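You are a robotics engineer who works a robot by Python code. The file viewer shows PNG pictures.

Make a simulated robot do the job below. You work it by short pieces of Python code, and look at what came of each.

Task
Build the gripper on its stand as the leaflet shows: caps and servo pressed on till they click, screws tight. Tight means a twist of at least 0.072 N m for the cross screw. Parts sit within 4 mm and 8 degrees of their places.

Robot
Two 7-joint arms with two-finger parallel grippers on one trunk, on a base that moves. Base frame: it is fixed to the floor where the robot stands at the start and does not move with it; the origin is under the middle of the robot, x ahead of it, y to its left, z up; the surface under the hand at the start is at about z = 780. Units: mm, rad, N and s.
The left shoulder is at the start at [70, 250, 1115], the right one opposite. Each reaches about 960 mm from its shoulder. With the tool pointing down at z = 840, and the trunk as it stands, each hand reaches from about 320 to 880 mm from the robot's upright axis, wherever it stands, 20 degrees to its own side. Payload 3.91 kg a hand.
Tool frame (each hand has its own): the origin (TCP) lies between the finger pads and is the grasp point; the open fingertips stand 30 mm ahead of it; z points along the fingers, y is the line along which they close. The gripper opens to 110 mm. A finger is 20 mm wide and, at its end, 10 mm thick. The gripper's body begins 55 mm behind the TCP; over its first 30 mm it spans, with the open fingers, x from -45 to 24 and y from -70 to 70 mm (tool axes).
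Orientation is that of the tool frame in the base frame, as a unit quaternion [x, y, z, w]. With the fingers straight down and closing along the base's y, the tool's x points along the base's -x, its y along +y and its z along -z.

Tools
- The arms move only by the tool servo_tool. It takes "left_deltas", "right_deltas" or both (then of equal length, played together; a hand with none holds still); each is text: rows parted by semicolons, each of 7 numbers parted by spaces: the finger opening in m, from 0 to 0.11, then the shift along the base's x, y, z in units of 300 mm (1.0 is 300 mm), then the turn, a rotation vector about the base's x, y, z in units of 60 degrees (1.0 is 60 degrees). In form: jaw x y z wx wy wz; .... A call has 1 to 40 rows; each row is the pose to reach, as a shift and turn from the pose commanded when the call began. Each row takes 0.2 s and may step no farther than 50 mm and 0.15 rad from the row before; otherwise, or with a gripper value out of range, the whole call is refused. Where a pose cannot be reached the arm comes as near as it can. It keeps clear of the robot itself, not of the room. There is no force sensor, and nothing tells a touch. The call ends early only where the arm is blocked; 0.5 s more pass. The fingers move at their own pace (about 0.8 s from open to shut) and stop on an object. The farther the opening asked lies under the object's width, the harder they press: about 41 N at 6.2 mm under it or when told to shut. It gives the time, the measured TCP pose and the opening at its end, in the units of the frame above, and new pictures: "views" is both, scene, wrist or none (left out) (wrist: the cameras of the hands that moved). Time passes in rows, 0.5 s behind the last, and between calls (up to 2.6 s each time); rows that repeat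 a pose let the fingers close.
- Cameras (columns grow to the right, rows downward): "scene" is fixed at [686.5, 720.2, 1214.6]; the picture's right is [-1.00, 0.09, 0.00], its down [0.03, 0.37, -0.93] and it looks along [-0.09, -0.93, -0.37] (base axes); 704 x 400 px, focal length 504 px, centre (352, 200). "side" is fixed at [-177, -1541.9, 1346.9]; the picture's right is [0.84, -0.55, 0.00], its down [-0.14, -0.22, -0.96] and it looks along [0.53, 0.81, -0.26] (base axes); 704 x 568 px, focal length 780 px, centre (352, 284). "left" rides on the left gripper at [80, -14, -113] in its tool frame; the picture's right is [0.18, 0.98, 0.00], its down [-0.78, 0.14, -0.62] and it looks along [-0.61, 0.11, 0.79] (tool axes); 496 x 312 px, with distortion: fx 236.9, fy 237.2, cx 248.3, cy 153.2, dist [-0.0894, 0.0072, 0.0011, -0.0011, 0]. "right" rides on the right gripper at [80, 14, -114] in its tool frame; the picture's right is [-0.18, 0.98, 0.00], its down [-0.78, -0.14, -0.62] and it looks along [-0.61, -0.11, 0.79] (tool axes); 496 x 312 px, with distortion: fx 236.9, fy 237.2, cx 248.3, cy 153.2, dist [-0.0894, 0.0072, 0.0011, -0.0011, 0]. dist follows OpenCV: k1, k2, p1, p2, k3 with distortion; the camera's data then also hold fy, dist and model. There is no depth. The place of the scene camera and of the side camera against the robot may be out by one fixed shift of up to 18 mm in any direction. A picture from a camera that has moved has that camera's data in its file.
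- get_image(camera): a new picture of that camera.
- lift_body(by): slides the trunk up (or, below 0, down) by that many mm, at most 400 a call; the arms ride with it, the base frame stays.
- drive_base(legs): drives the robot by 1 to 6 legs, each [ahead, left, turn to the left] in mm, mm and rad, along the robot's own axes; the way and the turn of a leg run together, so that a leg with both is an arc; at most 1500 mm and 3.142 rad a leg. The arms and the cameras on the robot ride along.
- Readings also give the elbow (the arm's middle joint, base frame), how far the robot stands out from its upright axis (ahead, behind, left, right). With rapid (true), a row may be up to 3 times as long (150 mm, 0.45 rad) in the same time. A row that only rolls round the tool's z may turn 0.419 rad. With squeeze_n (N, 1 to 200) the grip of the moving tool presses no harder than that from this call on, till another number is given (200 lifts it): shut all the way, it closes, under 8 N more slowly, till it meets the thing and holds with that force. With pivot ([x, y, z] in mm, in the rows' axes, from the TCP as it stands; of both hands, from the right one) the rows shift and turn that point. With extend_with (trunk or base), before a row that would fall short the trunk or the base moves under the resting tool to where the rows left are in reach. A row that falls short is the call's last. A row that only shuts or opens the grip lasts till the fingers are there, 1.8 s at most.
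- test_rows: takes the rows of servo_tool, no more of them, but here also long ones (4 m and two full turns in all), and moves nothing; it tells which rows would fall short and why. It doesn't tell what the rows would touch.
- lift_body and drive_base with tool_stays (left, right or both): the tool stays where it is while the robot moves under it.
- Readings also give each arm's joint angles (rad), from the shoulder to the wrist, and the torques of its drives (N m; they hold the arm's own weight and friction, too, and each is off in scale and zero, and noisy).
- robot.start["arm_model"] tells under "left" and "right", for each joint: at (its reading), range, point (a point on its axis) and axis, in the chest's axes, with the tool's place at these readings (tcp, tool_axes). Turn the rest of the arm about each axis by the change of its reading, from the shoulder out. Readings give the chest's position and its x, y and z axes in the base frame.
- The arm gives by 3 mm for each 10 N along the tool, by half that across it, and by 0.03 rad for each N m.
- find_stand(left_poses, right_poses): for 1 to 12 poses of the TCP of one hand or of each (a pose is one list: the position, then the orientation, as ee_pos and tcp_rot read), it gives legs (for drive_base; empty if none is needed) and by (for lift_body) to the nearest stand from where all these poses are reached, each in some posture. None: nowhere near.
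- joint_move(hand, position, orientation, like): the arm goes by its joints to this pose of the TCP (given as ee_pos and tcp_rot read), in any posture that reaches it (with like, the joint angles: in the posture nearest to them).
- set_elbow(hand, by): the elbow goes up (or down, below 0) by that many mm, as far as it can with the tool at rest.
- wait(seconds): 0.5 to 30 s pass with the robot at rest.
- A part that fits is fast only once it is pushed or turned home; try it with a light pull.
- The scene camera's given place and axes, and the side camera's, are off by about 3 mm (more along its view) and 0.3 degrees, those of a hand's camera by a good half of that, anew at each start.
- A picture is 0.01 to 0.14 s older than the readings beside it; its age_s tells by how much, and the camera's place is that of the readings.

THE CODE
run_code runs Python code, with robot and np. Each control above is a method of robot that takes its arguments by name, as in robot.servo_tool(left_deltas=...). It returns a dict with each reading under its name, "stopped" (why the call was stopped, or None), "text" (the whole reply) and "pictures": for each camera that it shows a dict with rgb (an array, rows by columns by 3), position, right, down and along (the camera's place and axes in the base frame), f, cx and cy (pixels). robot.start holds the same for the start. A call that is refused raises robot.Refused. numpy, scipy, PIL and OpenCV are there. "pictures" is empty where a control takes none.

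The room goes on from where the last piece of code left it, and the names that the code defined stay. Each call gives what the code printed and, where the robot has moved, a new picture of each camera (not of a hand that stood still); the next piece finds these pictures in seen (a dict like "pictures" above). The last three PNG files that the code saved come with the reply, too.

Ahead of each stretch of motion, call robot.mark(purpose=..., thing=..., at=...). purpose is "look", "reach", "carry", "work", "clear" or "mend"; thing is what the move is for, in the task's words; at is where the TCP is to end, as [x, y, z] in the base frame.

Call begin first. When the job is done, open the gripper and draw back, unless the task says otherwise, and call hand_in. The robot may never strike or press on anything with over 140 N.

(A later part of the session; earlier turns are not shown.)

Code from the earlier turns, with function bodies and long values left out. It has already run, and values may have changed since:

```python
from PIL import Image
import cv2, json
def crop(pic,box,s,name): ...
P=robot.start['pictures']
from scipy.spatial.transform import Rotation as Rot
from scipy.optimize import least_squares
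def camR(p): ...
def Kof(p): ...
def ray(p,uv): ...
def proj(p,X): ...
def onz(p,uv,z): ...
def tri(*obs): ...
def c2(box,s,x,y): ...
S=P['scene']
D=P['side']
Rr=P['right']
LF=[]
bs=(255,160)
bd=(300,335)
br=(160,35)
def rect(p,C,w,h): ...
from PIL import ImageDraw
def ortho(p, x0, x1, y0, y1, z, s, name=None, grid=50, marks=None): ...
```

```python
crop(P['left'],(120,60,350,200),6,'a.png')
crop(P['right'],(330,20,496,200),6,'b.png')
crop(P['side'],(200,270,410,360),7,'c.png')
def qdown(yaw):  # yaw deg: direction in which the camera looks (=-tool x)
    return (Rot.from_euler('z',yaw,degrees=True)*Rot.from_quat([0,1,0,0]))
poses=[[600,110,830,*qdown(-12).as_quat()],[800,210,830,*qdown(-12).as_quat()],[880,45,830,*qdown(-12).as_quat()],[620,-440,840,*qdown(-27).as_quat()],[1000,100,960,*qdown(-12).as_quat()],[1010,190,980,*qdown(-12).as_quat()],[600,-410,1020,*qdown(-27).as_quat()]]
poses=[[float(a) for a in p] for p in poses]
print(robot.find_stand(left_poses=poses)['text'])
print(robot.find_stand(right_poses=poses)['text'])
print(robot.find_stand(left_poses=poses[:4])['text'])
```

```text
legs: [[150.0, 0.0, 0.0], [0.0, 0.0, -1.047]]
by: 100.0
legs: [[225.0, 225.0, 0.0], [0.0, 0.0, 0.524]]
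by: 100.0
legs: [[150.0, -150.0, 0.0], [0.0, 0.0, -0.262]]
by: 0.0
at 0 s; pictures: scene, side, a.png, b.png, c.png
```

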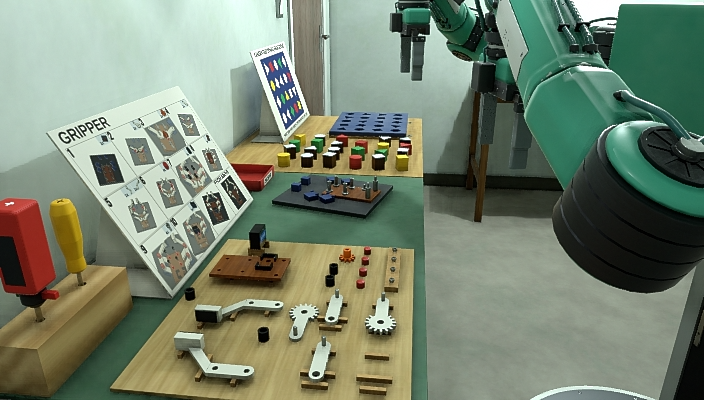

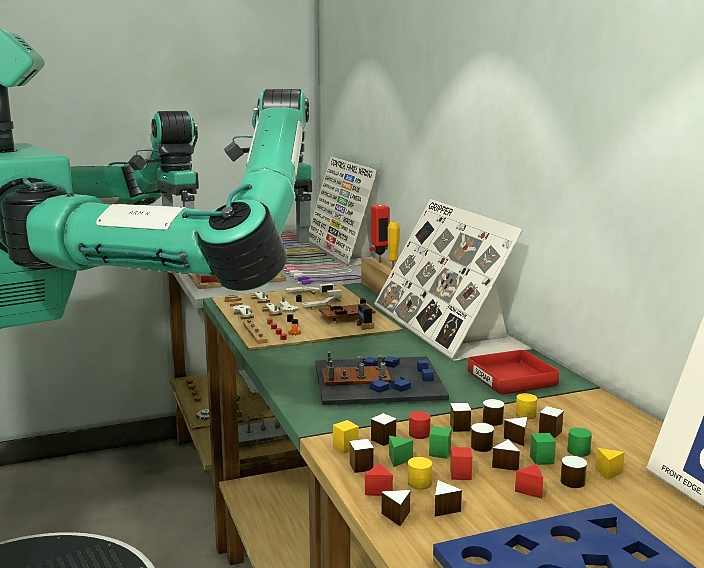

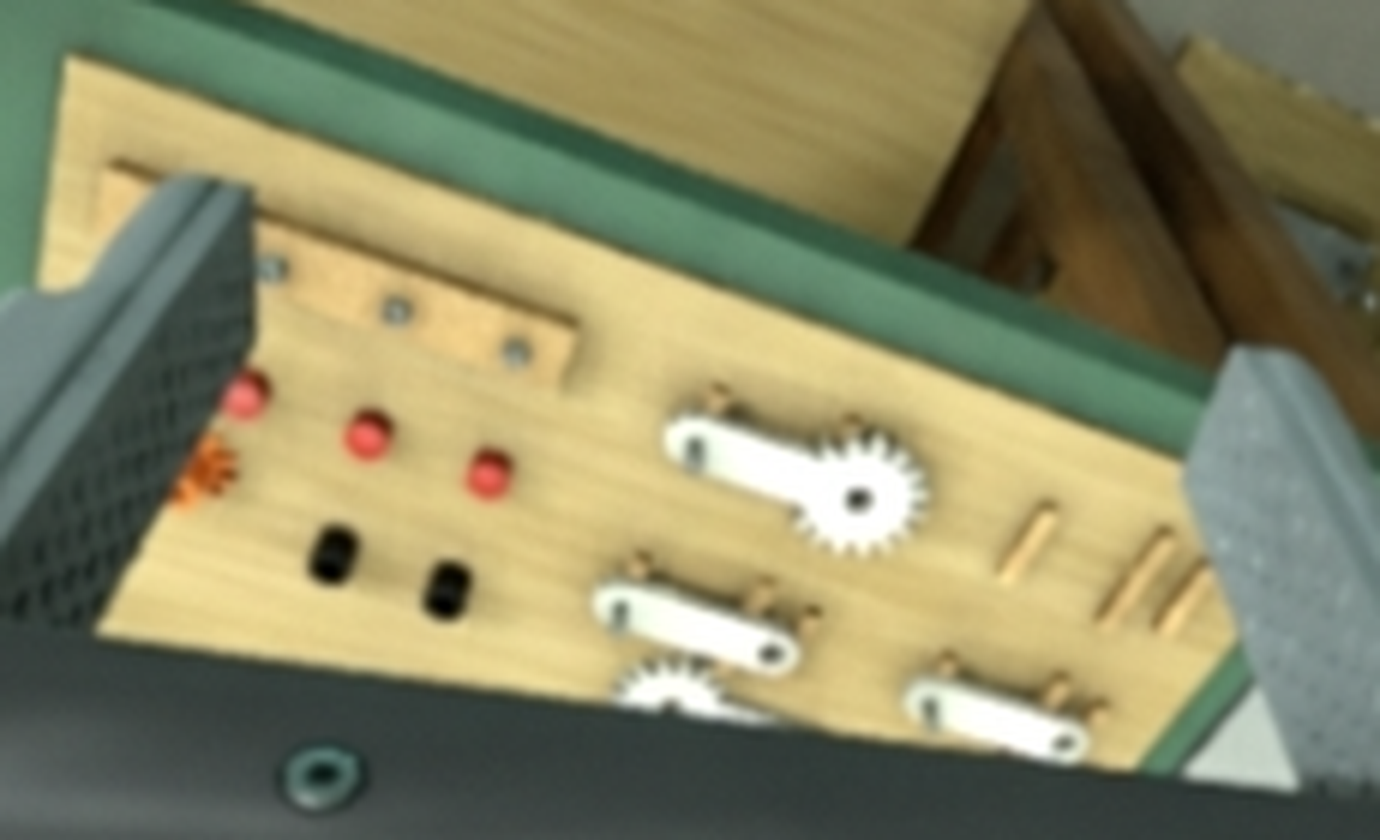

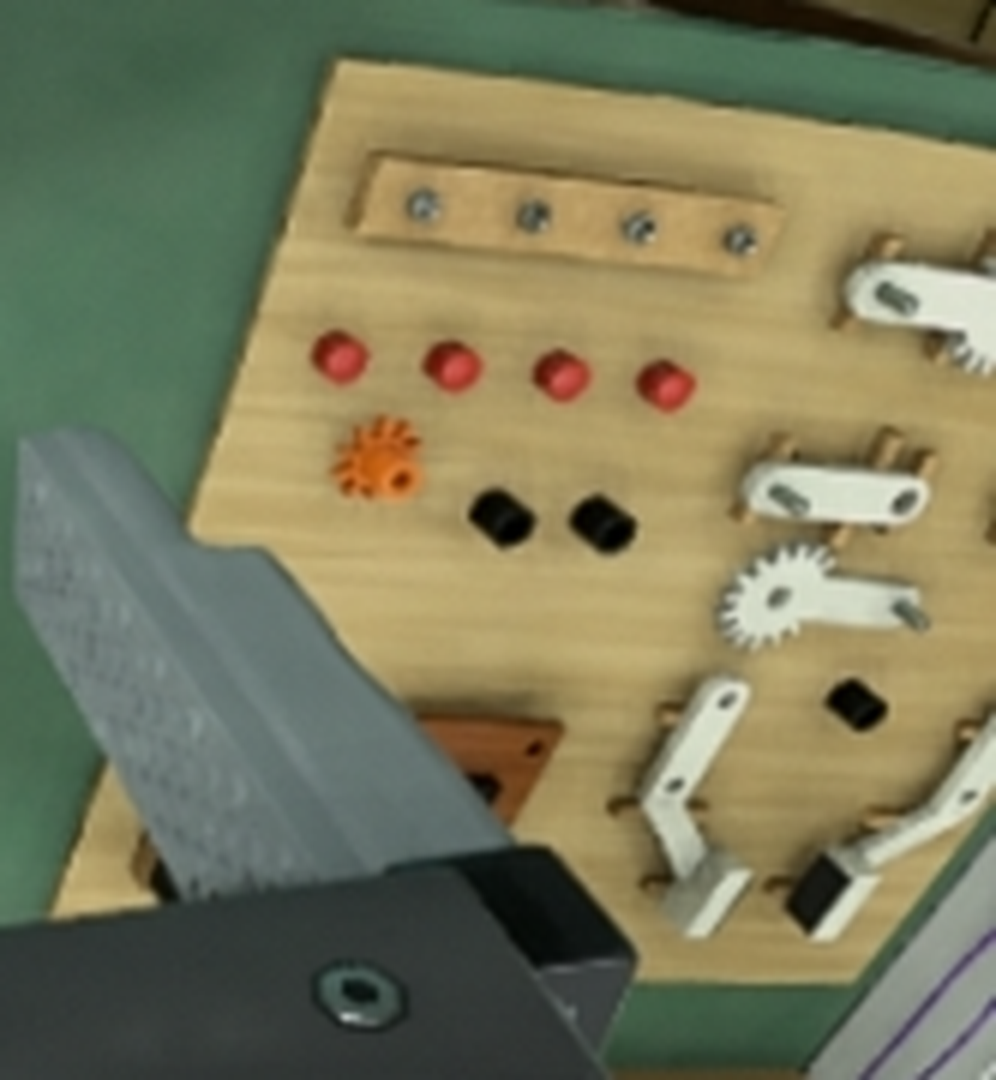

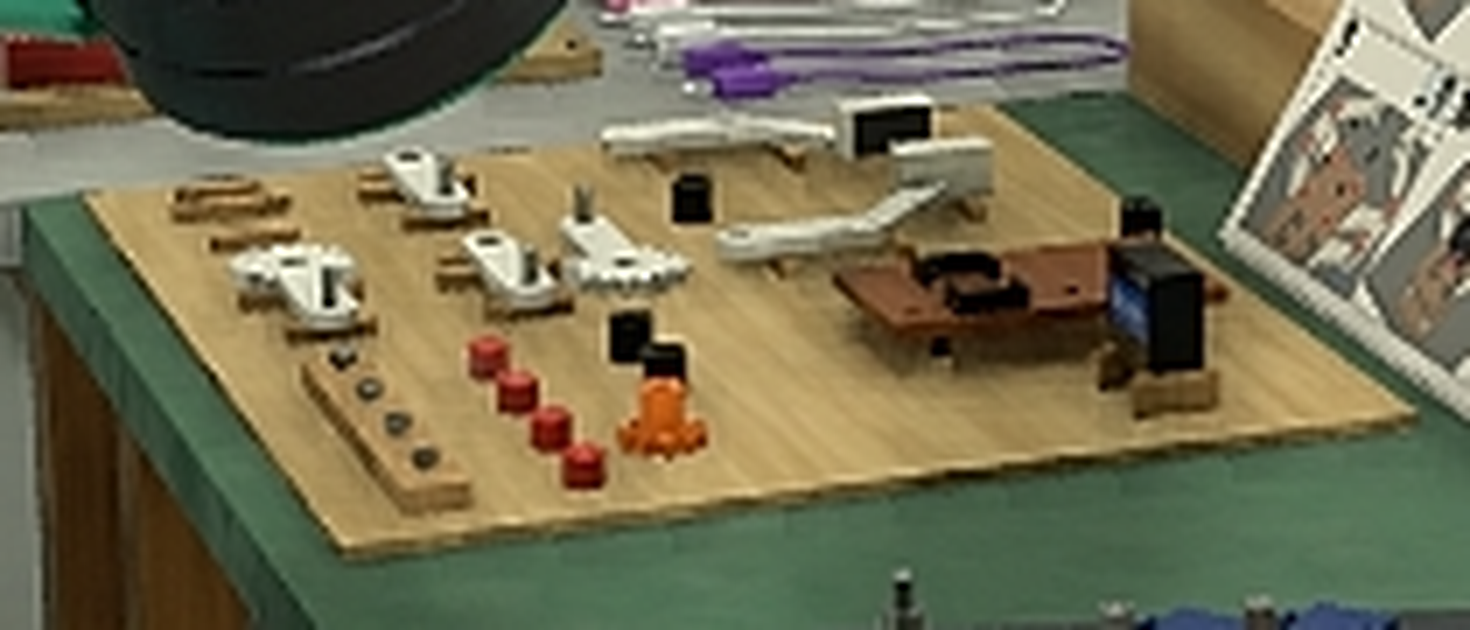

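```python
AM=robot.start['arm_model']
def fk(side,q):
    m=AM[side];R=np.eye(3);t=np.zeros(3);pts=[]
    for i in range(7):
        ax=np.array(m['axis'][i]);ax=ax/np.linalg.norm(ax);p=np.array(m['point'][i])
        pts.append(R@p+t)
        Ri=Rot.from_rotvec(ax*(q[i]-m['at'][i])).as_matrix()
        t=t+R@(p-Ri@p);R=R@Ri
    return R@np.array(m['tcp'])+t, R@np.array(m['tool_axes']).T, pts
def ik(side,base,pos,Rt,q0,elb=None):
    bx,by,bh,bz=base
    Rb=Rot.from_euler('z',bh,degrees=True).as_matrix()
    pc=Rb.T@(np.array(pos)-[bx,by,bz]);Rc=Rb.T@Rt
    rg=np.array(AM[side]['range'])
    def f(q):
        p,R,pts=fk(side,q)
        return np.r_[p-pc,200*Rot.from_matrix(R@Rc.T).as_rotvec(),0.3*(q-q0)]
    r=least_squares(f,np.clip(q0,rg[:,0]+.03,rg[:,1]-.03),bounds=(rg[:,0]+.02,rg[:,1]-.02))
    return r.x,np.linalg.norm(r.fun[:6]),Rb@fk(side,r.x)[2][3]+[bx,by,bz]
T=[('g1',[582,105,822],-102),('g2',[704,125,816],76),('l1',[655,90,822],-102),('l2',[680,200,822],-102),('f1',[790,210,822],-12),('sp',[872,42,816],-12),('tp',[790,-30,830],-12),('scr',[540,-50,825],-12),('sL',[625,-365,830],23),('sR',[580,-450,830],-77),('sF',[660,-440,830],-27),('drv',[1000,100,950],-12),('drvup',[1000,100,1030],-12),('pd',[1015,185,960],-12),('pdup',[1015,185,1040],-12),('sc',[610,-410,1010],-27)]
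for base in [(170,120,-12,1114),(200,200,0,1164),(200,200,12,1164),(180,100,15,1164)]:
    print(base)
    q0=np.array(AM['right']['at'])
    for n,p,y in T:
        q,e,el=ik('right',base,p,qdown(y).as_matrix(),np.array([1.5,0.9,-1.3,1.6,-1.3,1.6,-2.18-np.radians(y)]))
        print('  ',n,q,round(e,1),el.round())
im=Image.fromarray(D['rgb']);d=ImageDraw.Draw(im)
im2=Image.fromarray(S['rgb']);d2=ImageDraw.Draw(im2)
for h,c in [(200,'red'),(300,'blue'),(400,'yellow')]:
    a=np.linspace(0,6.3,80);X=np.c_[290*np.cos(a),290*np.sin(a),a*0+h]
    d.line([tuple(u) for u in proj(D,X)],fill=c);d2.line([tuple(u) for u in proj(S,X)],fill=c)
im.save('a.png');im2.save('b.png')
```

```text
(170, 120, -12, 1114)
   g1 [ 1.33  0.17 -1.62  1.91 -1.83  1.57  0.18] 0.0 [ 550. -264. 1019.]
   g2 [ 1.67 -0.01 -1.98  1.59 -1.57  1.15 -2.98] 30.6 [ 577. -198. 1149.]
   l1 [ 1.36  0.17 -1.61  1.72 -1.78  1.52 -0.02] 0.0 [ 553. -266. 1033.]
   l2 [ 1.39 -0.11 -1.64  1.42 -1.74  1.5  -0.02] 0.0 [ 576. -155. 1042.]
   f1 [ 1.41 -0.28 -1.64  0.93 -1.67  1.46 -1.93] 0.0 [ 576.  -90. 1055.]
   sp [ 1.42 -0.06 -1.62  0.83 -1.66  1.44 -2.24] 0.0 [ 577. -177. 1055.]
   tp [ 1.41  0.27 -1.59  1.36 -1.7   1.48 -2.04] 0.0 [ 542. -303. 1055.]
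   scr [ 1.28  0.6  -1.58  2.22 -1.86  1.58 -1.53] 0.0 [ 458. -412. 1019.]
   sL [ 1.81  1.06 -2.14  1.83 -1.57  1.2  -2.98] 7.8 [ 314. -513. 1156.]
   sR [ 1.3   1.3  -1.5   1.79 -1.68  1.41 -1.51] 0.0 [ 225. -534. 1083.]
   sF [ 1.34  1.1  -1.5   1.57 -1.67  1.44 -2.4 ] 0.0 [ 301. -517. 1071.]
   drv [ 1.6  -0.38 -1.57  0.22 -1.56  1.39 -2.54] 59.2 [ 573.  -49. 1126.]
   drvup [ 1.71 -0.38 -1.57  0.21 -1.5   1.47 -2.55] 63.4 [ 570.  -48. 1166.]
   pd [ 1.6  -0.38 -1.57  0.37 -1.56  1.28 -2.39] 94.5 [ 573.  -49. 1128.]
   pdup [ 1.72 -0.38 -1.57  0.36 -1.49  1.34 -2.39] 98.7 [ 570.  -48. 1169.]
   sc [ 1.56  1.19 -1.34  1.79 -1.52  1.79 -2.28] 0.0 [ 268. -528. 1118.]
(200, 200, 0, 1164)
   g1 [ 1.15  0.62 -1.6   2.21 -2.01  1.55  0.24] 0.0 [ 574. -265. 1027.]
   g2 [ 1.77  0.33 -2.27  1.86 -1.57  0.91 -2.98] 5.6 [ 644. -163. 1231.]
   l1 [ 1.21  0.64 -1.59  2.03 -1.93  1.49  0.05] 0.0 [ 579. -271. 1048.]
   l2 [ 1.25  0.35 -1.62  1.81 -1.89  1.5   0.13] 0.0 [ 630. -166. 1046.]
   f1 [ 1.32  0.25 -1.62  1.45 -1.8   1.43 -1.71] 0.0 [ 647. -127. 1067.]
   sp [ 1.32  0.49 -1.59  1.32 -1.75  1.39 -2.08] 0.0 [ 618. -218. 1077.]
   tp [ 1.29  0.76 -1.56  1.68 -1.79  1.41 -2.  ] 0.0 [ 557. -311. 1083.]
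   scr [ 1.09  1.12 -1.6   2.42 -2.05  1.43 -1.6 ] 0.0 [ 437. -400. 1077.]
   sL [ 2.1   1.51 -2.55  1.91 -1.8   1.17 -2.98] 33.2 [ 306. -447. 1170.]
   sR [ 1.21  1.68 -1.64  1.73 -1.6   1.15 -1.74] 0.0 [ 242. -449. 1173.]
   sF [ 1.21  1.5  -1.56  1.57 -1.6   1.22 -2.59] 0.0 [ 312. -446. 1148.]
   drv [ 1.53  0.08 -1.56  0.58 -1.59  1.54 -2.43] 0.0 [ 666.  -61. 1151.]
   drvup [ 1.63  0.07 -1.54  0.56 -1.56  1.65 -2.44] 0.0 [ 666.  -57. 1192.]
   pd [ 1.56 -0.25 -1.72  0.1  -1.42  1.51 -2.58] 9.9 [ 648.   70. 1157.]
   pdup [ 1.66 -0.25 -1.71  0.1  -1.4   1.6  -2.58] 11.7 [ 647.   70. 1198.]
   sc [ 1.44  1.68 -1.36  1.84 -1.54  1.64 -2.51] 0.0 [ 242. -449. 1172.]
(200, 200, 12, 1164)
   g1 [ 1.08  0.86 -1.57  2.35 -2.06  1.53  0.35] 0.0 [ 615. -263. 1036.]
   g2 [ 1.33  0.78 -1.73  2.01 -1.87  1.35 -2.98] 0.0 [ 655. -232. 1093.]
   l1 [ 1.15  0.9  -1.56  2.19 -1.96  1.46  0.15] 0.0 [ 614. -275. 1059.]
   l2 [ 1.21  0.6  -1.57  1.98 -1.93  1.5   0.24] 0.0 [ 672. -169. 1045.]
   f1 [ 1.28  0.54 -1.58  1.65 -1.83  1.44 -1.59] 0.0 [ 688. -142. 1066.]
   sp [ 1.28  0.81 -1.55  1.53 -1.76  1.37 -1.98] 0.0 [ 646. -242. 1083.]
   tp [ 1.24  1.08 -1.54  1.85 -1.79  1.37 -1.93] 0.0 [ 579. -324. 1099.]
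   scr [-0.25  0.77 -0.06  2.49 -2.31  1.99 -2.03] 11.3 [ 324. -311.  880.]
   sL [-0.18  2.07 -0.82  1.99 -1.57  0.49 -2.98] 26.9 [ 434. -371. 1338.]
   sR [ 1.28  1.99 -1.81  1.78 -1.55  1.06 -1.82] 0.0 [ 258. -424. 1201.]
   sF [ 1.25  1.81 -1.72  1.64 -1.52  1.1  -2.64] 0.0 [ 329. -429. 1186.]
   drv [ 1.51  0.5  -1.53  0.99 -1.62  1.56 -2.23] 0.0 [ 705. -124. 1146.]
   drvup [ 1.62  0.49 -1.51  0.98 -1.58  1.67 -2.23] 0.0 [ 706. -122. 1184.]
   pd [ 1.54  0.27 -1.55  0.75 -1.6   1.56 -2.24] 0.0 [ 717.  -35. 1154.]
   pdup [ 1.64  0.26 -1.53  0.73 -1.57  1.67 -2.25] 0.0 [ 716.  -31. 1195.]
   sc [ 1.46  2.02 -1.42  1.9  -1.51  1.61 -2.58] 0.0 [ 240. -422. 1184.]
(180, 100, 15, 1164)
   g1 [ 1.13  0.63 -1.57  2.19 -2.01  1.57  0.46] 0.0 [ 657. -258. 1022.]
   g2 [ 1.23  0.6  -1.57  1.86 -1.9   1.47 -2.93] 0.0 [ 673. -242. 1051.]
   l1 [ 1.19  0.69 -1.56  2.05 -1.94  1.5   0.27] 0.0 [ 658. -279. 1046.]
   l2 [ 1.25  0.41 -1.59  1.78 -1.89  1.49  0.28] 0.0 [ 688. -169. 1047.]
   f1 [ 1.31  0.36 -1.59  1.44 -1.79  1.43 -1.57] 0.0 [ 696. -144. 1068.]
   sp [ 1.3   0.66 -1.56  1.43 -1.76  1.38 -1.88] 0.0 [ 674. -263. 1078.]
   tp [ 1.25  0.92 -1.54  1.8  -1.8   1.4  -1.78] 0.0 [ 625. -355. 1086.]
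   scr [ 1.03  1.11 -1.58  2.49 -2.11  1.47 -1.26] 0.0 [ 561. -417. 1064.]
   sL [ 1.13  1.82 -1.66  2.08 -1.74  1.08 -2.98] 0.0 [ 339. -521. 1197.]
   sR [ 1.23  2.   -1.79  2.   -1.67  1.04 -1.52] 0.0 [ 269. -519. 1209.]
   sF [ 1.22  1.81 -1.7   1.85 -1.62  1.1  -2.36] 0.0 [ 340. -522. 1188.]
   drv [ 1.52  0.32 -1.55  0.78 -1.61  1.55 -2.21] 0.0 [ 708. -129. 1149.]
   drvup [ 1.63  0.32 -1.53  0.77 -1.58  1.66 -2.22] 0.0 [ 708. -126. 1189.]
   pd [ 1.55 -0.09 -1.57  0.12 -1.57  1.55 -2.46] 0.1 [ 677.   34. 1157.]
   pdup [ 1.66 -0.1  -1.62  0.1  -1.5   1.64 -2.47] 2.0 [ 674.   36. 1199.]
   sc [ 1.47  2.01 -1.41  2.1  -1.5   1.61 -2.31] 0.0 [ 257. -520. 1183.]
at 0 s; pictures: a.png, b.png
```

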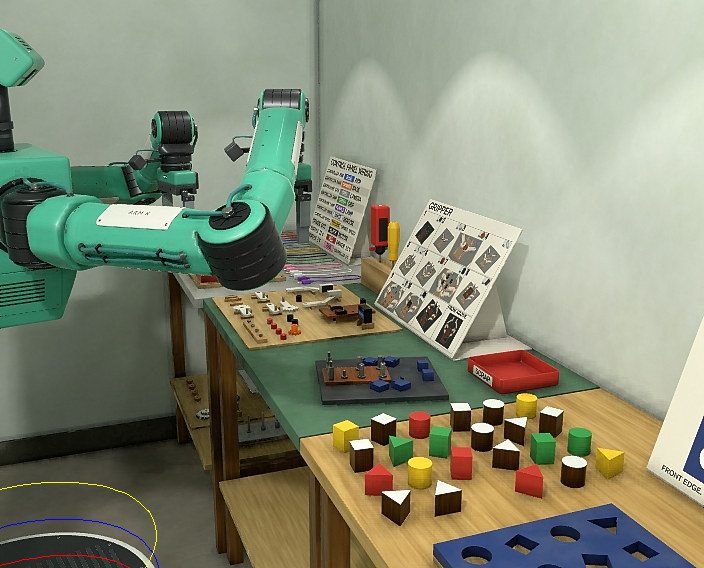

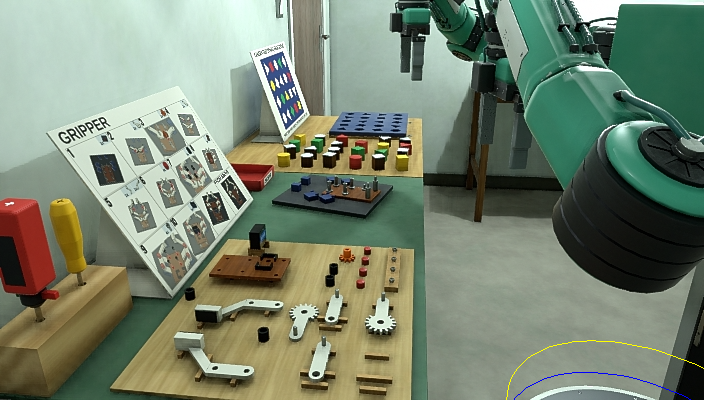

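```python
for n,a,b,c in [('GR',(773,148),(492,237),(455,549)),('GL',(720,188),(477,176),(601,584)),('LR',(650,130),(663,230),(421,671)),('LL',(596,172),(640,170),(561,705)),('pin',(876,193),(355,285),(489,416))]:
    print(n,tri((S,c2(bs,8,*a)),(D,c2(bd,8,*b)),(Rr,c2(br,7,*c))))
for n,c in [('bGR',(297,558)),('bLR',(273,672)),('bGL',(706,665)),('bLL',(665,772)),('bFR',(352,862)),('bFL',(507,895))]:
    print(n,onz(Rr,c2(br,7,*c),797))
res=[]
T2=[('g1',[582,105,822],-102),('g2',[704,125,816],76),('l2',[680,200,822],-102),('f1',[790,210,900],-12),('sp',[872,42,900],-12),('scr',[540,-50,825],-12),('sL',[630,-365,830],28),('sR',[580,-450,830],-82)]
for bx,by,bh in [(100,0,0),(130,30,10),(150,0,10),(150,0,20),(120,-30,20),(100,0,20),(150,50,0),(140,-30,10),(140,-50,25)]:
  for bz in [1164]:
    out=[]
    for n,p,y in T2:
        q,e,el=ik('right',(bx,by,bh,bz),p,qdown(y).as_matrix(),np.array([1.3,0.9,-1.55,1.8,-1.8,1.5,-1.9-np.radians(y)]))
        out.append('%s j2=%.2f j4=%.2f j7=%.2f e=%.0f'%(n,q[1],q[3],q[6],e))
    print((bx,by,bh,bz),' | '.join(out))
```

```text
GR (array([ 583.76, -410.06,  821.48]), [0.39, 0.23, 0.58])
GL (array([ 602.24, -374.56,  821.6 ]), [0.2, 0.29, 0.04])
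LR (array([ 619.21, -428.6 ,  821.82]), [0.34, 0.14, 0.45])
LL (array([ 637.55, -392.63,  821.68]), [0.42, 0.12, 0.39])
pin (array([ 554.27, -395.19,  810.94]), [0.13, 0.34, 0.18])
bGR [ 591.74 -460.66  797.  ]
bLR [ 627.24 -478.96  797.  ]
bGL [ 648.14 -351.83  797.  ]
bLL [ 684.51 -370.17  797.  ]
bFR [ 701.72 -475.79  797.  ]
bFL [ 724.35 -429.4   797.  ]
(100, 0, 0, 1164) g1 j2=0.08 j4=1.59 j7=0.16 e=0 | g2 j2=-0.07 j4=1.27 j7=-2.98 e=36 | l2 j2=-0.23 j4=0.98 j7=-0.14 e=0 | f1 j2=-0.38 j4=0.51 j7=-2.04 e=17 | sp j2=-0.24 j4=0.31 j7=-2.38 e=0 | scr j2=0.49 j4=2.00 j7=-1.40 e=0 | sL j2=1.11 j4=1.84 j7=-2.88 e=0 | sR j2=1.33 j4=1.90 j7=-1.12 e=0
(130, 30, 10, 1164) g1 j2=0.36 j4=1.88 j7=0.34 e=0 | g2 j2=0.23 j4=1.52 j7=-2.98 e=7 | l2 j2=0.12 j4=1.39 j7=0.10 e=0 | f1 j2=0.02 j4=1.01 j7=-1.77 e=0 | sp j2=0.32 j4=1.07 j7=-2.01 e=0 | scr j2=0.78 j4=2.25 j7=-1.27 e=0 | sL j2=1.48 j4=2.01 j7=-2.89 e=0 | sR j2=1.70 j4=2.02 j7=-1.18 e=0
(150, 0, 10, 1164) g1 j2=0.28 j4=1.86 j7=0.40 e=0 | g2 j2=0.21 j4=1.49 j7=-2.98 e=0 | l2 j2=0.05 j4=1.36 j7=0.14 e=0 | f1 j2=-0.04 j4=0.99 j7=-1.73 e=0 | sp j2=0.28 j4=1.10 j7=-1.94 e=0 | scr j2=0.69 j4=2.25 j7=-1.18 e=0 | sL j2=1.47 j4=2.10 j7=-2.79 e=0 | sR j2=1.70 j4=2.11 j7=-1.08 e=0
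(150, 0, 20, 1164) g1 j2=0.48 j4=1.99 j7=0.50 e=0 | g2 j2=0.46 j4=1.65 j7=-2.91 e=0 | l2 j2=0.28 j4=1.54 j7=0.25 e=0 | f1 j2=0.23 j4=1.23 j7=-1.59 e=0 | sp j2=0.56 j4=1.32 j7=-1.83 e=0 | scr j2=0.89 j4=2.37 j7=-1.08 e=0 | sL j2=1.74 j4=2.17 j7=-2.79 e=0 | sR j2=1.97 j4=2.17 j7=-1.12 e=0
(120, -30, 20, 1164) g1 j2=0.42 j4=1.86 j7=0.43 e=0 | g2 j2=0.38 j4=1.50 j7=-2.98 e=0 | l2 j2=0.20 j4=1.36 j7=0.16 e=0 | f1 j2=0.12 j4=1.00 j7=-1.70 e=0 | sp j2=0.45 j4=1.13 j7=-1.91 e=0 | scr j2=0.82 j4=2.26 j7=-1.12 e=0 | sL j2=1.63 j4=2.13 j7=-2.74 e=0 | sR j2=1.86 j4=2.15 j7=-1.04 e=0
(100, 0, 20, 1164) g1 j2=0.51 j4=1.89 j7=0.38 e=0 | g2 j2=0.39 j4=1.52 j7=-2.98 e=3 | l2 j2=0.27 j4=1.40 j7=0.12 e=0 | f1 j2=0.18 j4=1.02 j7=-1.74 e=0 | sp j2=0.49 j4=1.10 j7=-1.98 e=0 | scr j2=0.91 j4=2.26 j7=-1.22 e=0 | sL j2=1.64 j4=2.04 j7=-2.85 e=0 | sR j2=1.86 j4=2.05 j7=-1.15 e=0
(150, 50, 0, 1164) g1 j2=0.22 j4=1.84 j7=0.27 e=0 | g2 j2=0.06 j4=1.49 j7=-2.98 e=15 | l2 j2=-0.05 j4=1.33 j7=0.03 e=0 | f1 j2=-0.18 j4=0.92 j7=-1.84 e=0 | sp j2=0.11 j4=0.95 j7=-2.09 e=0 | scr j2=0.63 j4=2.20 j7=-1.35 e=0 | sL j2=1.28 j4=1.94 j7=-2.94 e=0 | sR j2=1.49 j4=1.95 j7=-1.22 e=0
(140, -30, 10, 1164) g1 j2=0.21 j4=1.77 j7=0.38 e=0 | g2 j2=0.11 j4=1.39 j7=-2.98 e=4 | l2 j2=-0.04 j4=1.23 j7=0.09 e=0 | f1 j2=-0.15 j4=0.81 j7=-1.80 e=0 | sp j2=0.19 j4=0.98 j7=-1.97 e=0 | scr j2=0.60 j4=2.18 j7=-1.17 e=0 | sL j2=1.39 j4=2.09 j7=-2.71 e=0 | sR j2=1.64 j4=2.14 j7=-0.99 e=0
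(140, -50, 25, 1164) g1 j2=0.47 j4=1.92 j7=0.53 e=0 | g2 j2=0.45 j4=1.59 j7=-2.89 e=0 | l2 j2=0.27 j4=1.45 j7=0.26 e=0 | f1 j2=0.22 j4=1.14 j7=-1.59 e=0 | sp j2=0.58 j4=1.28 j7=-1.79 e=0 | scr j2=0.85 j4=2.33 j7=-1.00 e=0 | sL j2=1.75 j4=2.23 j7=-2.66 e=0 | sR j2=2.01 j4=2.24 j7=-0.98 e=0
at 0 s; pictures: none, as the robot has not moved
```

```python
robot.mark(purpose='reach',thing='gripper parts and stand',at=[706,-165,1099])
r=robot.drive_base(legs=[[152,-27,0.35]])
print(r['text'])
last=r
```

```text
time_s: 2.1
left_ee_pos: [520.7, 204.4, 1048.9]
left_tcp_rot: [-0.175, 0.984, 0.0, -0.001]
left_gripper_width: 109.9
left_joint angles: [1.456, 0.424, -1.073, 2.124, 1.721, -2.009, 1.705]
left_joint torques: [16.52, 1.22, 7.51, -0.65, -0.12, 0.22, -0.08]
left_elbow: [425.5, 523.6, 1081.4]
right_ee_pos: [704.9, -164.4, 1099.9]
right_tcp_rot: [-0.176, 0.984, 0.001, -0.001]
right_gripper_width: 110.1
right_joint angles: [1.602, 1.136, -1.093, 2.037, -1.316, 2.011, -2.18]
right_joint torques: [16.19, 0.02, 7.77, -2.12, -0.03, -0.07, -0.1]
right_elbow: [599.0, -480.4, 1128.8]
trunk travel left (down, up): [-550.0, 390.0]
robot x, y, heading: [149.7, -2.5, 0.351]
stands out: [521.0, 290.0, 476.0, 688.0]
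chest position: [153.7, 0.6, 1114.1]
chest axes: [[0.9385, 0.3453, -0.0032], [-0.3453, 0.9385, 0.0011], [0.0034, 0.0001, 1.0]]
at 2 s; pictures: scene, right, left, side
```

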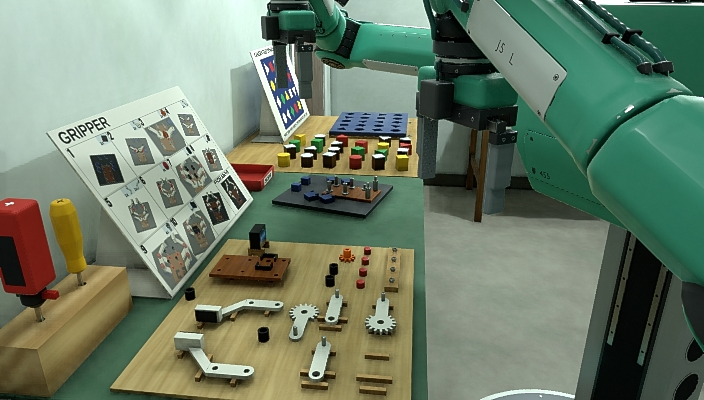

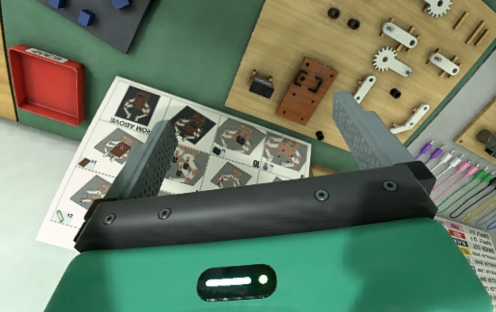

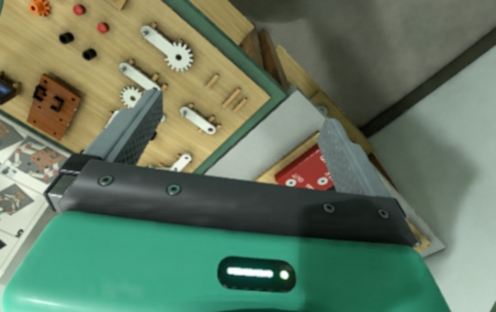

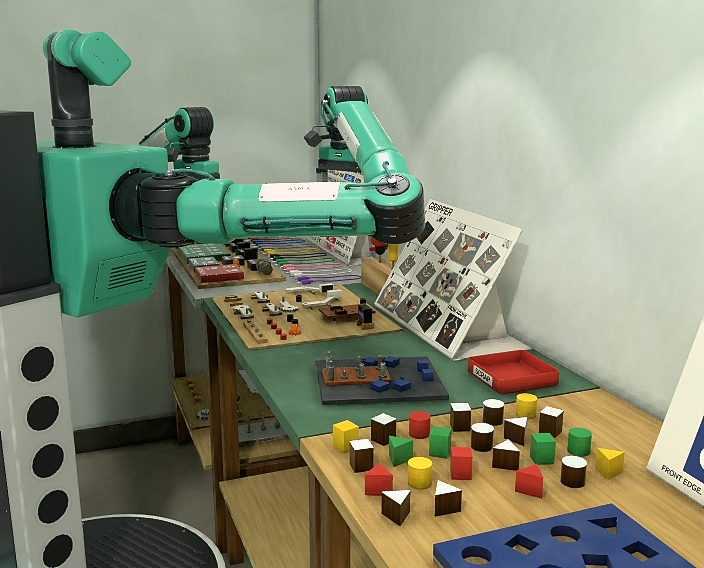

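```python
from scipy.spatial.transform import Slerp
LOG=[]
def meas(side,r=None):
    r=r or last
    return np.array(r[side+'_ee_pos'],float),Rot.from_quat(r[side+'_tcp_rot'])
CMD={s:list(meas(s))+[0.11] for s in('left','right')}
def plan(side,wps,v=42.,w=0.135,minrows=1,ease=True,blend=0):
    """wps: list of (pos,Rot,jaw); returns list of (pos,Rot,jaw) rows along a rounded polyline"""
    p0,R0,j0=CMD[side]
    pts=[(p0,R0,j0)]+[(np.array(p,float),R if R is not None else None,j) for p,R,j in wps]
    for i in range(1,len(pts)):
        p,R,j=pts[i]; pts[i]=(p,R if R is not None else pts[i-1][1], j if j is not None else pts[i-1][2])
    cost=[max(np.linalg.norm(b[0]-a[0])/v,(b[1]*a[1].inv()).magnitude()/w,1e-3) for a,b in zip(pts,pts[1:])]
    cum=np.r_[0,np.cumsum(cost)];L=cum[-1]
    sl=Slerp(cum,Rot.from_quat([q[1].as_quat() for q in pts]))
    PP=np.array([q[0] for q in pts]);JJ=np.array([q[2] for q in pts])
    n=max(int(np.ceil(L+(1.5 if ease and L>1.2 else 0))),minrows)
    if ease and n>=3:
        sp=np.ones(n);sp[0]=0.55;sp[-1]=0.3;sp[-2]=min(sp[-2],0.7)
        s=np.cumsum(sp)/sp.sum()*L
    else: s=np.arange(1,n+1)/n*L
    s=np.clip(s,0,L)
    rows=[]
    for k,t in enumerate(s):
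        b=min(blend,t,L-t)
        tt=np.linspace(t-b,t+b,9)
        p=np.array([np.interp(tt,cum,PP[:,i]).mean() for i in range(3)])
        rows.append((p,sl(t),float(np.interp(t,cum,JJ))))
    return rows
def txt(side,rows):
    p0,R0,_=CMD[side]
    return '; '.join('%.5f %.6f %.6f %.6f %.6f %.6f %.6f'%(j,*((p-p0)/300),*((R*R0.inv()).as_rotvec()/(np.pi/3))) for p,R,j in rows)
def run(rows,side='right',other=None,views='none',quiet=False,**kw):
    global last
    a={side+'_deltas':txt(side,rows)}
    os_='left' if side=='right' else 'right'
    if other is not None:
        n=max(len(rows),len(other));rows=rows+[rows[-1]]*(n-len(rows));other=other+[other[-1]]*(n-len(other))
        a={side+'_deltas':txt(side,rows),os_+'_deltas':txt(os_,other)}
    r=robot.servo_tool(views=views,**a,**kw);last=r
    CMD[side]=list(rows[-1])
    if other is not None: CMD[os_]=list(other[-1])
    p,R=meas(side)
    LOG.append((side,CMD[side],p,R,r[side+'_joint torques'],r[side+'_gripper_width']))
    if r['stopped']: print('STOPPED',r['stopped'],'\n',r['text'])
    if not quiet: print('t=%.1f'%r['time_s'],side,'at',p,'err',p-CMD[side][0],'rot err(mrad)',(1000*(R*CMD[side][1].inv()).as_rotvec()).round(1),'w',r[side+'_gripper_width'],'q',np.array(r[side+'_joint angles']),'tau',np.array(r[side+'_joint torques']))
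    return r
PICS={}
def snap(name,cam='right'):
    r=robot.get_image(camera=cam);p=r['pictures'][cam];PICS[name]=p
    if cam in('left','right'):
        p['tcp']=meas(cam,r if cam+'_ee_pos' in r else last);p['cmd']=list(CMD[cam])
    return p
PICS['r0']=P['right'];PICS['r1']=last['pictures']['right']
def pitched(yaw,pitch): return Rot.from_euler('z',yaw,degrees=True)*Rot.from_euler('y',-pitch,degrees=True)*Rot.from_quat([0,1,0,0])
def lpt(u,v): return LF[0]*(1-u)*(1-v)+LF[1]*u*(1-v)+LF[2]*u*v+LF[3]*(1-u)*v
nL=np.array([-0.846,0.185,0.5])
Rl=pitched(-12,35)
tA=lpt(.5,.36)+245*nL-Rl.apply([80,14,-114]); tB=lpt(.56,.72)+225*nL-Rl.apply([80,14,-114])
print(tA,tB)
rr=plan('right',[(tA,Rl,0.11)]); ll=plan('left',[([400,430,1030],qdown(35),0.11)])
print(robot.test_rows(right_deltas=txt('right',rr))['text'])
print(robot.test_rows(left_deltas=txt('left',ll))['text'])
```

```text
Traceback (most recent call last):
  File "code9", line 55, in <module>
    PICS['r0']=P['right'];PICS['r1']=last['pictures']['right']
                                     ~~~~~~~~~~~~~~~~^^^^^^^^^
KeyError: 'right'
at 2 s; pictures: none, as the robot has not moved
```

```python
PICS['r1']=seen['right'];PICS['r1']['tcp']=meas('right');PICS['r0']['tcp']=meas('right',robot.start)
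def pitched(yaw,pitch): return Rot.from_euler('z',yaw,degrees=True)*Rot.from_euler('y',-pitch,degrees=True)*Rot.from_quat([0,1,0,0])
def lpt(u,v): return LF[0]*(1-u)*(1-v)+LF[1]*u*(1-v)+LF[2]*u*v+LF[3]*(1-u)*v
nL=np.array([-0.846,0.185,0.5])
Rl=pitched(-12,35)
print(Rl.apply([0,0,1]))
tA=lpt(.5,.36)+245*nL-Rl.apply([80,14,-114]); tB=lpt(.56,.72)+225*nL-Rl.apply([80,14,-114])
print(tA,tB)
rr=plan('right',[(tA,Rl,0.11)]); ll=plan('left',[([400,430,1030],qdown(35),0.11)])
print(robot.test_rows(right_deltas=txt('right',rr))['text'])
print(robot.test_rows(left_deltas=txt('left',ll))['text'])
```

```text
[ 0.56 -0.12 -0.82]
[ 873.71 -207.45 1021.27] [ 832.14 -225.01  917.14]
every row is in reach
every row is in reach
at 2 s; pictures: scene, side
```

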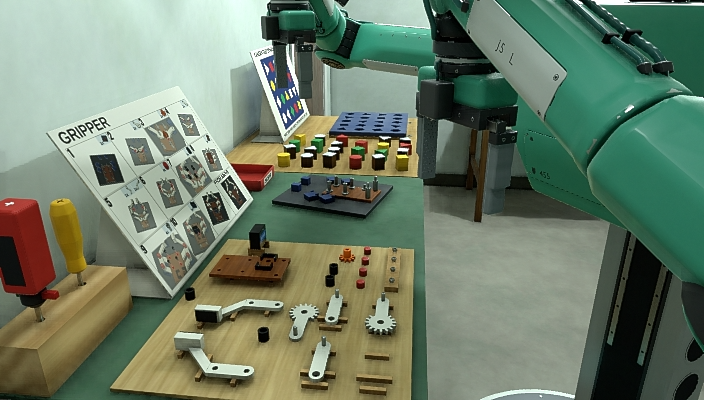

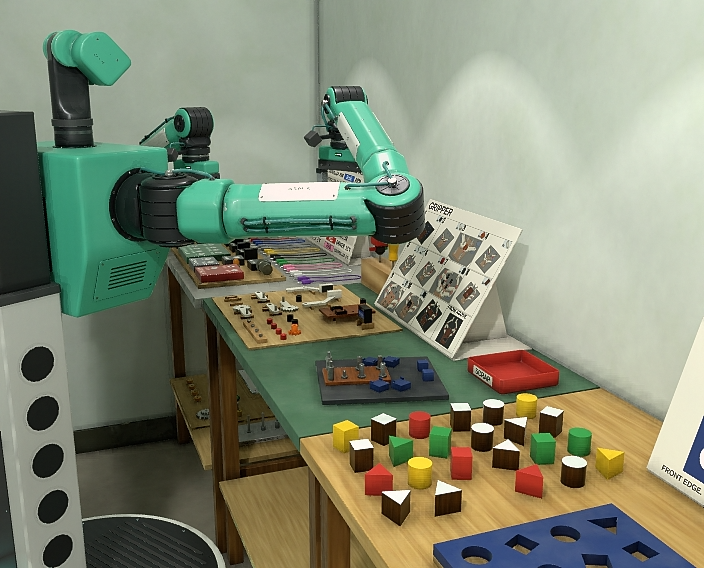

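```python
robot.mark(purpose='look',thing='leaflet',at=tA.tolist())
r=run(rr,other=ll)
p=snap('lfA')
print(p.keys())
Image.fromarray(rect(p,LF,1500,1070)).save('a.png')
```

```text
t=4.8 right at [ 874.9 -205.2 1022.9] err [1.19 2.25 1.63] rot err(mrad) [2.7 4.  2.1] w 110.1 q [ 1.55  1.2  -1.37  1.94 -2.09  1.56 -1.89] tau [17.58  0.68  9.51 -0.77 -0.49 -0.15 -0.07]
dict_keys(['position', 'right', 'down', 'along', 'f', 'cx', 'cy', 'fy', 'dist', 'model', 'age_s', 'rgb', 'tcp', 'cmd'])
at 5 s; pictures: scene, right, left, side, a.png
```

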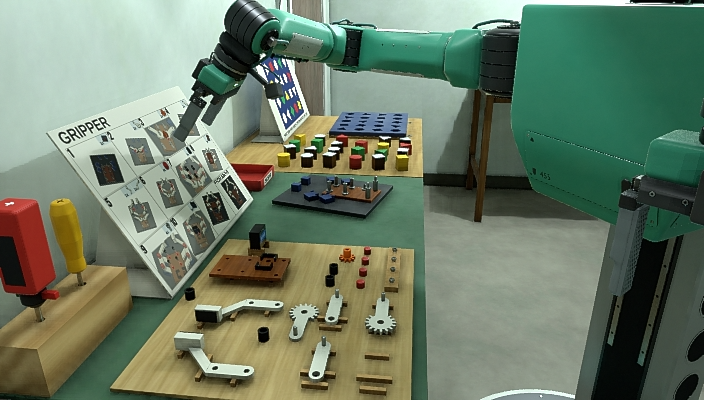

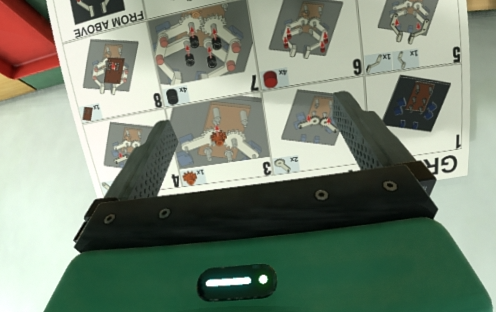

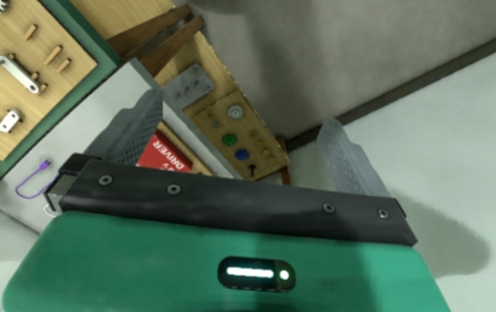

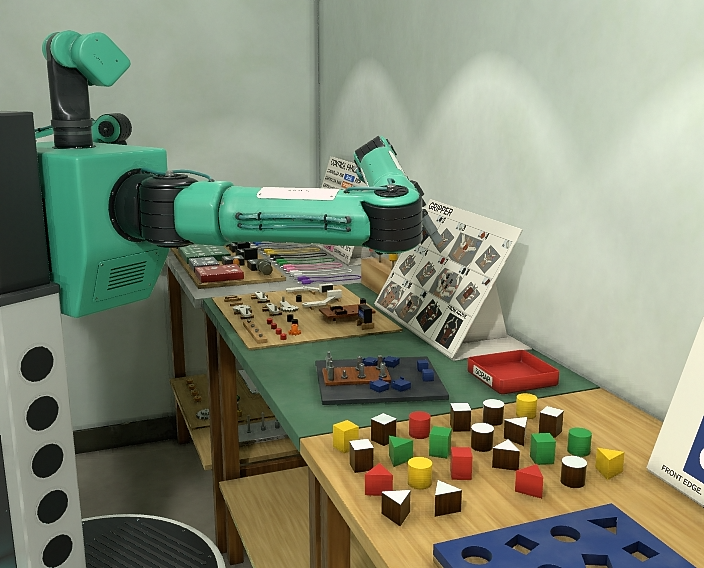

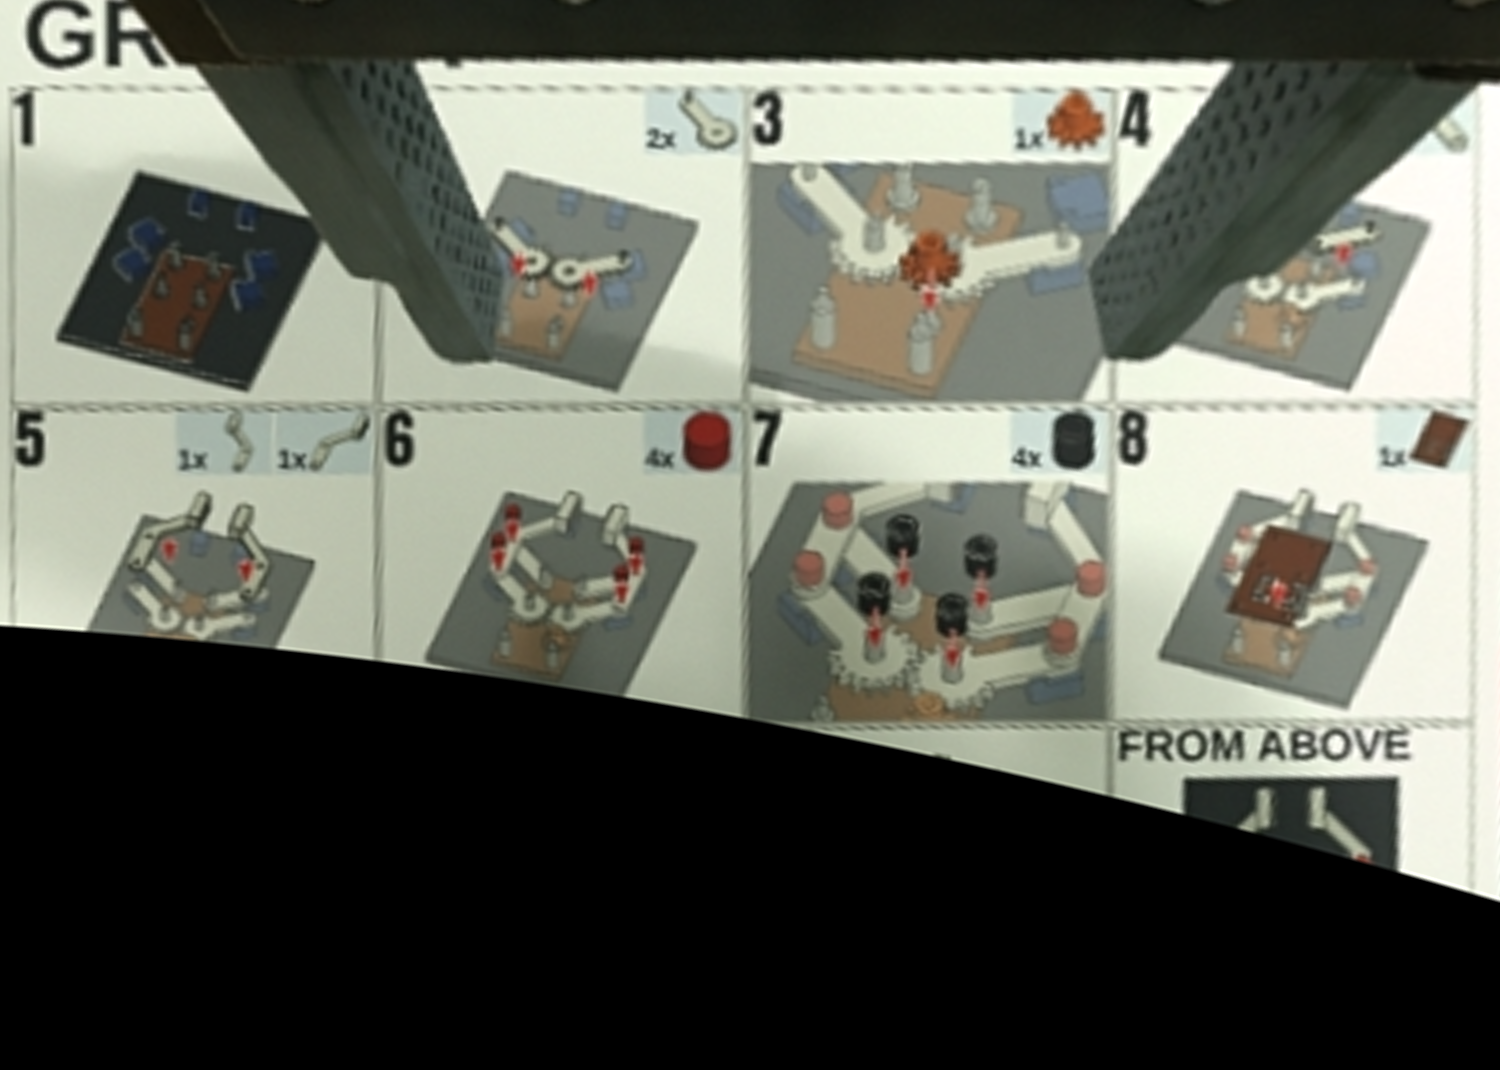

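```python
tB=lpt(.5,.76)+222*nL-Rl.apply([80,14,-114]);print(tB)
robot.mark(purpose='look',thing='leaflet',at=tB.tolist())
r=run(plan('right',[(tB,Rl,0.11)]))
p=snap('lfB')
Image.fromarray(rect(p,LF,1800,1284)[450:]).save('a.png')
```

```text
[ 834.23 -199.51  905.21]
t=6.2 right at [ 833.9 -198.9  905.5] err [-0.33  0.61  0.29] rot err(mrad) [2.7 4.  2.1] w 110.1 q [ 1.35  1.25 -1.45  2.08 -2.29  1.42 -1.69] tau [15.99  4.22  9.08  0.36 -0.46 -0.08 -0.08]
at 6 s; pictures: scene, right, side, a.png
```

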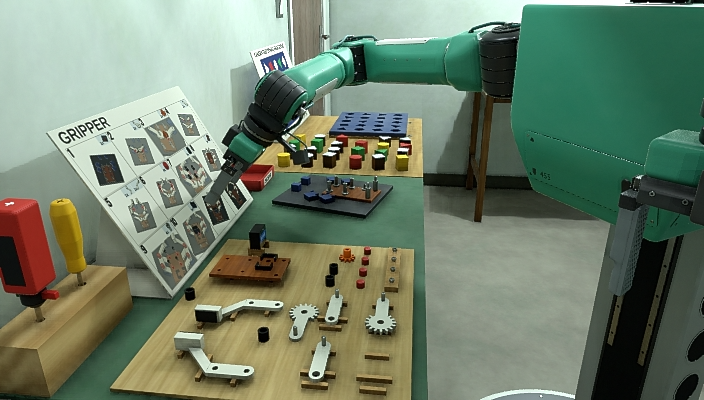

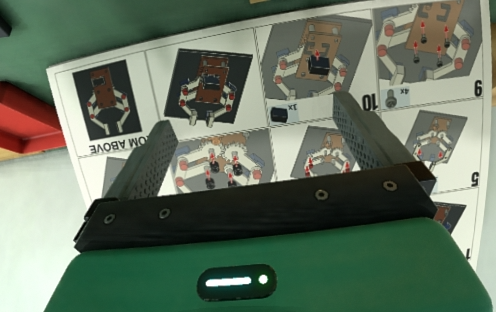

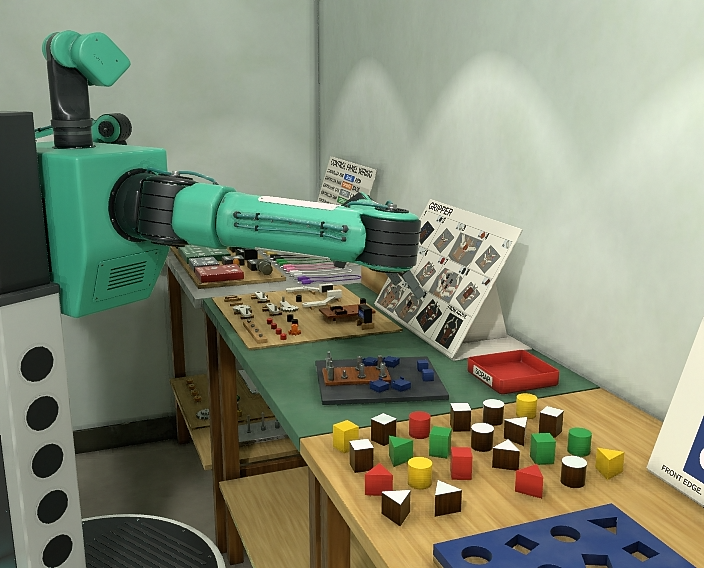

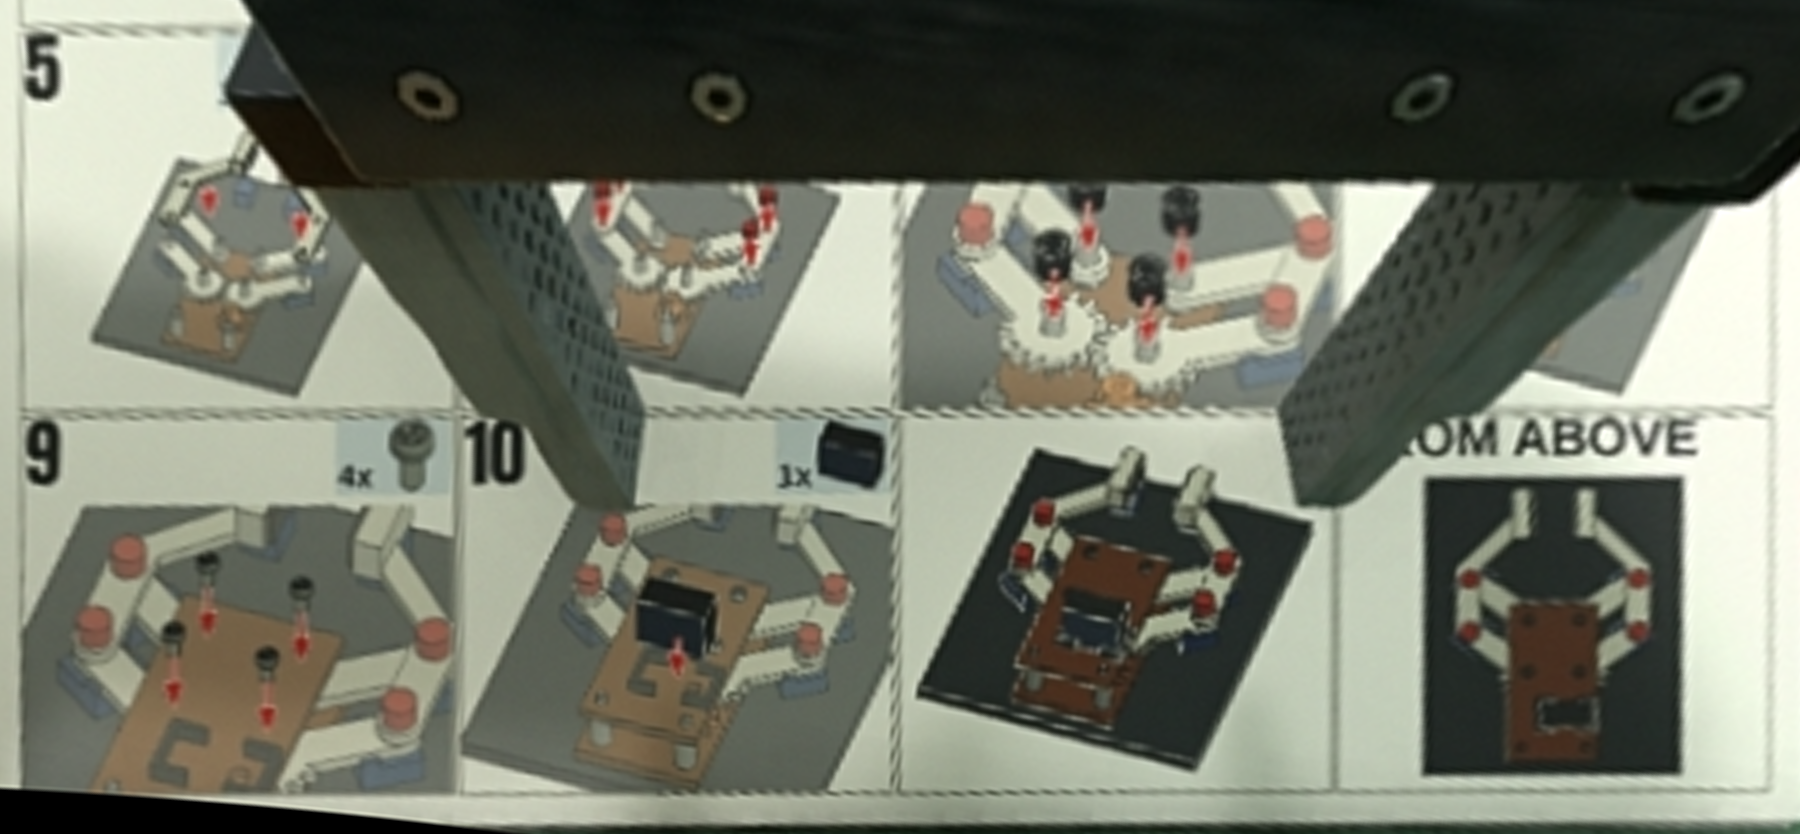

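```python
def u2(deg): return np.array([np.cos(np.radians(deg)),np.sin(np.radians(deg)),0.])
h=np.array([591.5,129,870])+33*u2(-103)
robot.mark(purpose='reach',thing='gear arm',at=[h[0],h[1],820])
rows=plan('right',[([700,-70,925],pitched(-55,15),0.08),(h,qdown(-103),0.044)],blend=2)
r=run(rows)
p=snap('g1h')
crop(p,(60,0,440,200),4,'a.png')
ortho(p,500,720,-10,190,794,6,'b.png',grid=20)
```

```text
t=10.6 right at [584.8  99.2 871.7] err [0.72 2.35 1.7 ] rot err(mrad) [ 1.9  4.1 -1.3] w 43.7 q [ 1.34  0.51 -1.46  2.1  -1.75  1.66  0.58] tau [21.43  0.48  8.45  1.33 -0.03 -0.02 -0.02]
at 11 s; pictures: scene, right, side, a.png, b.png
```

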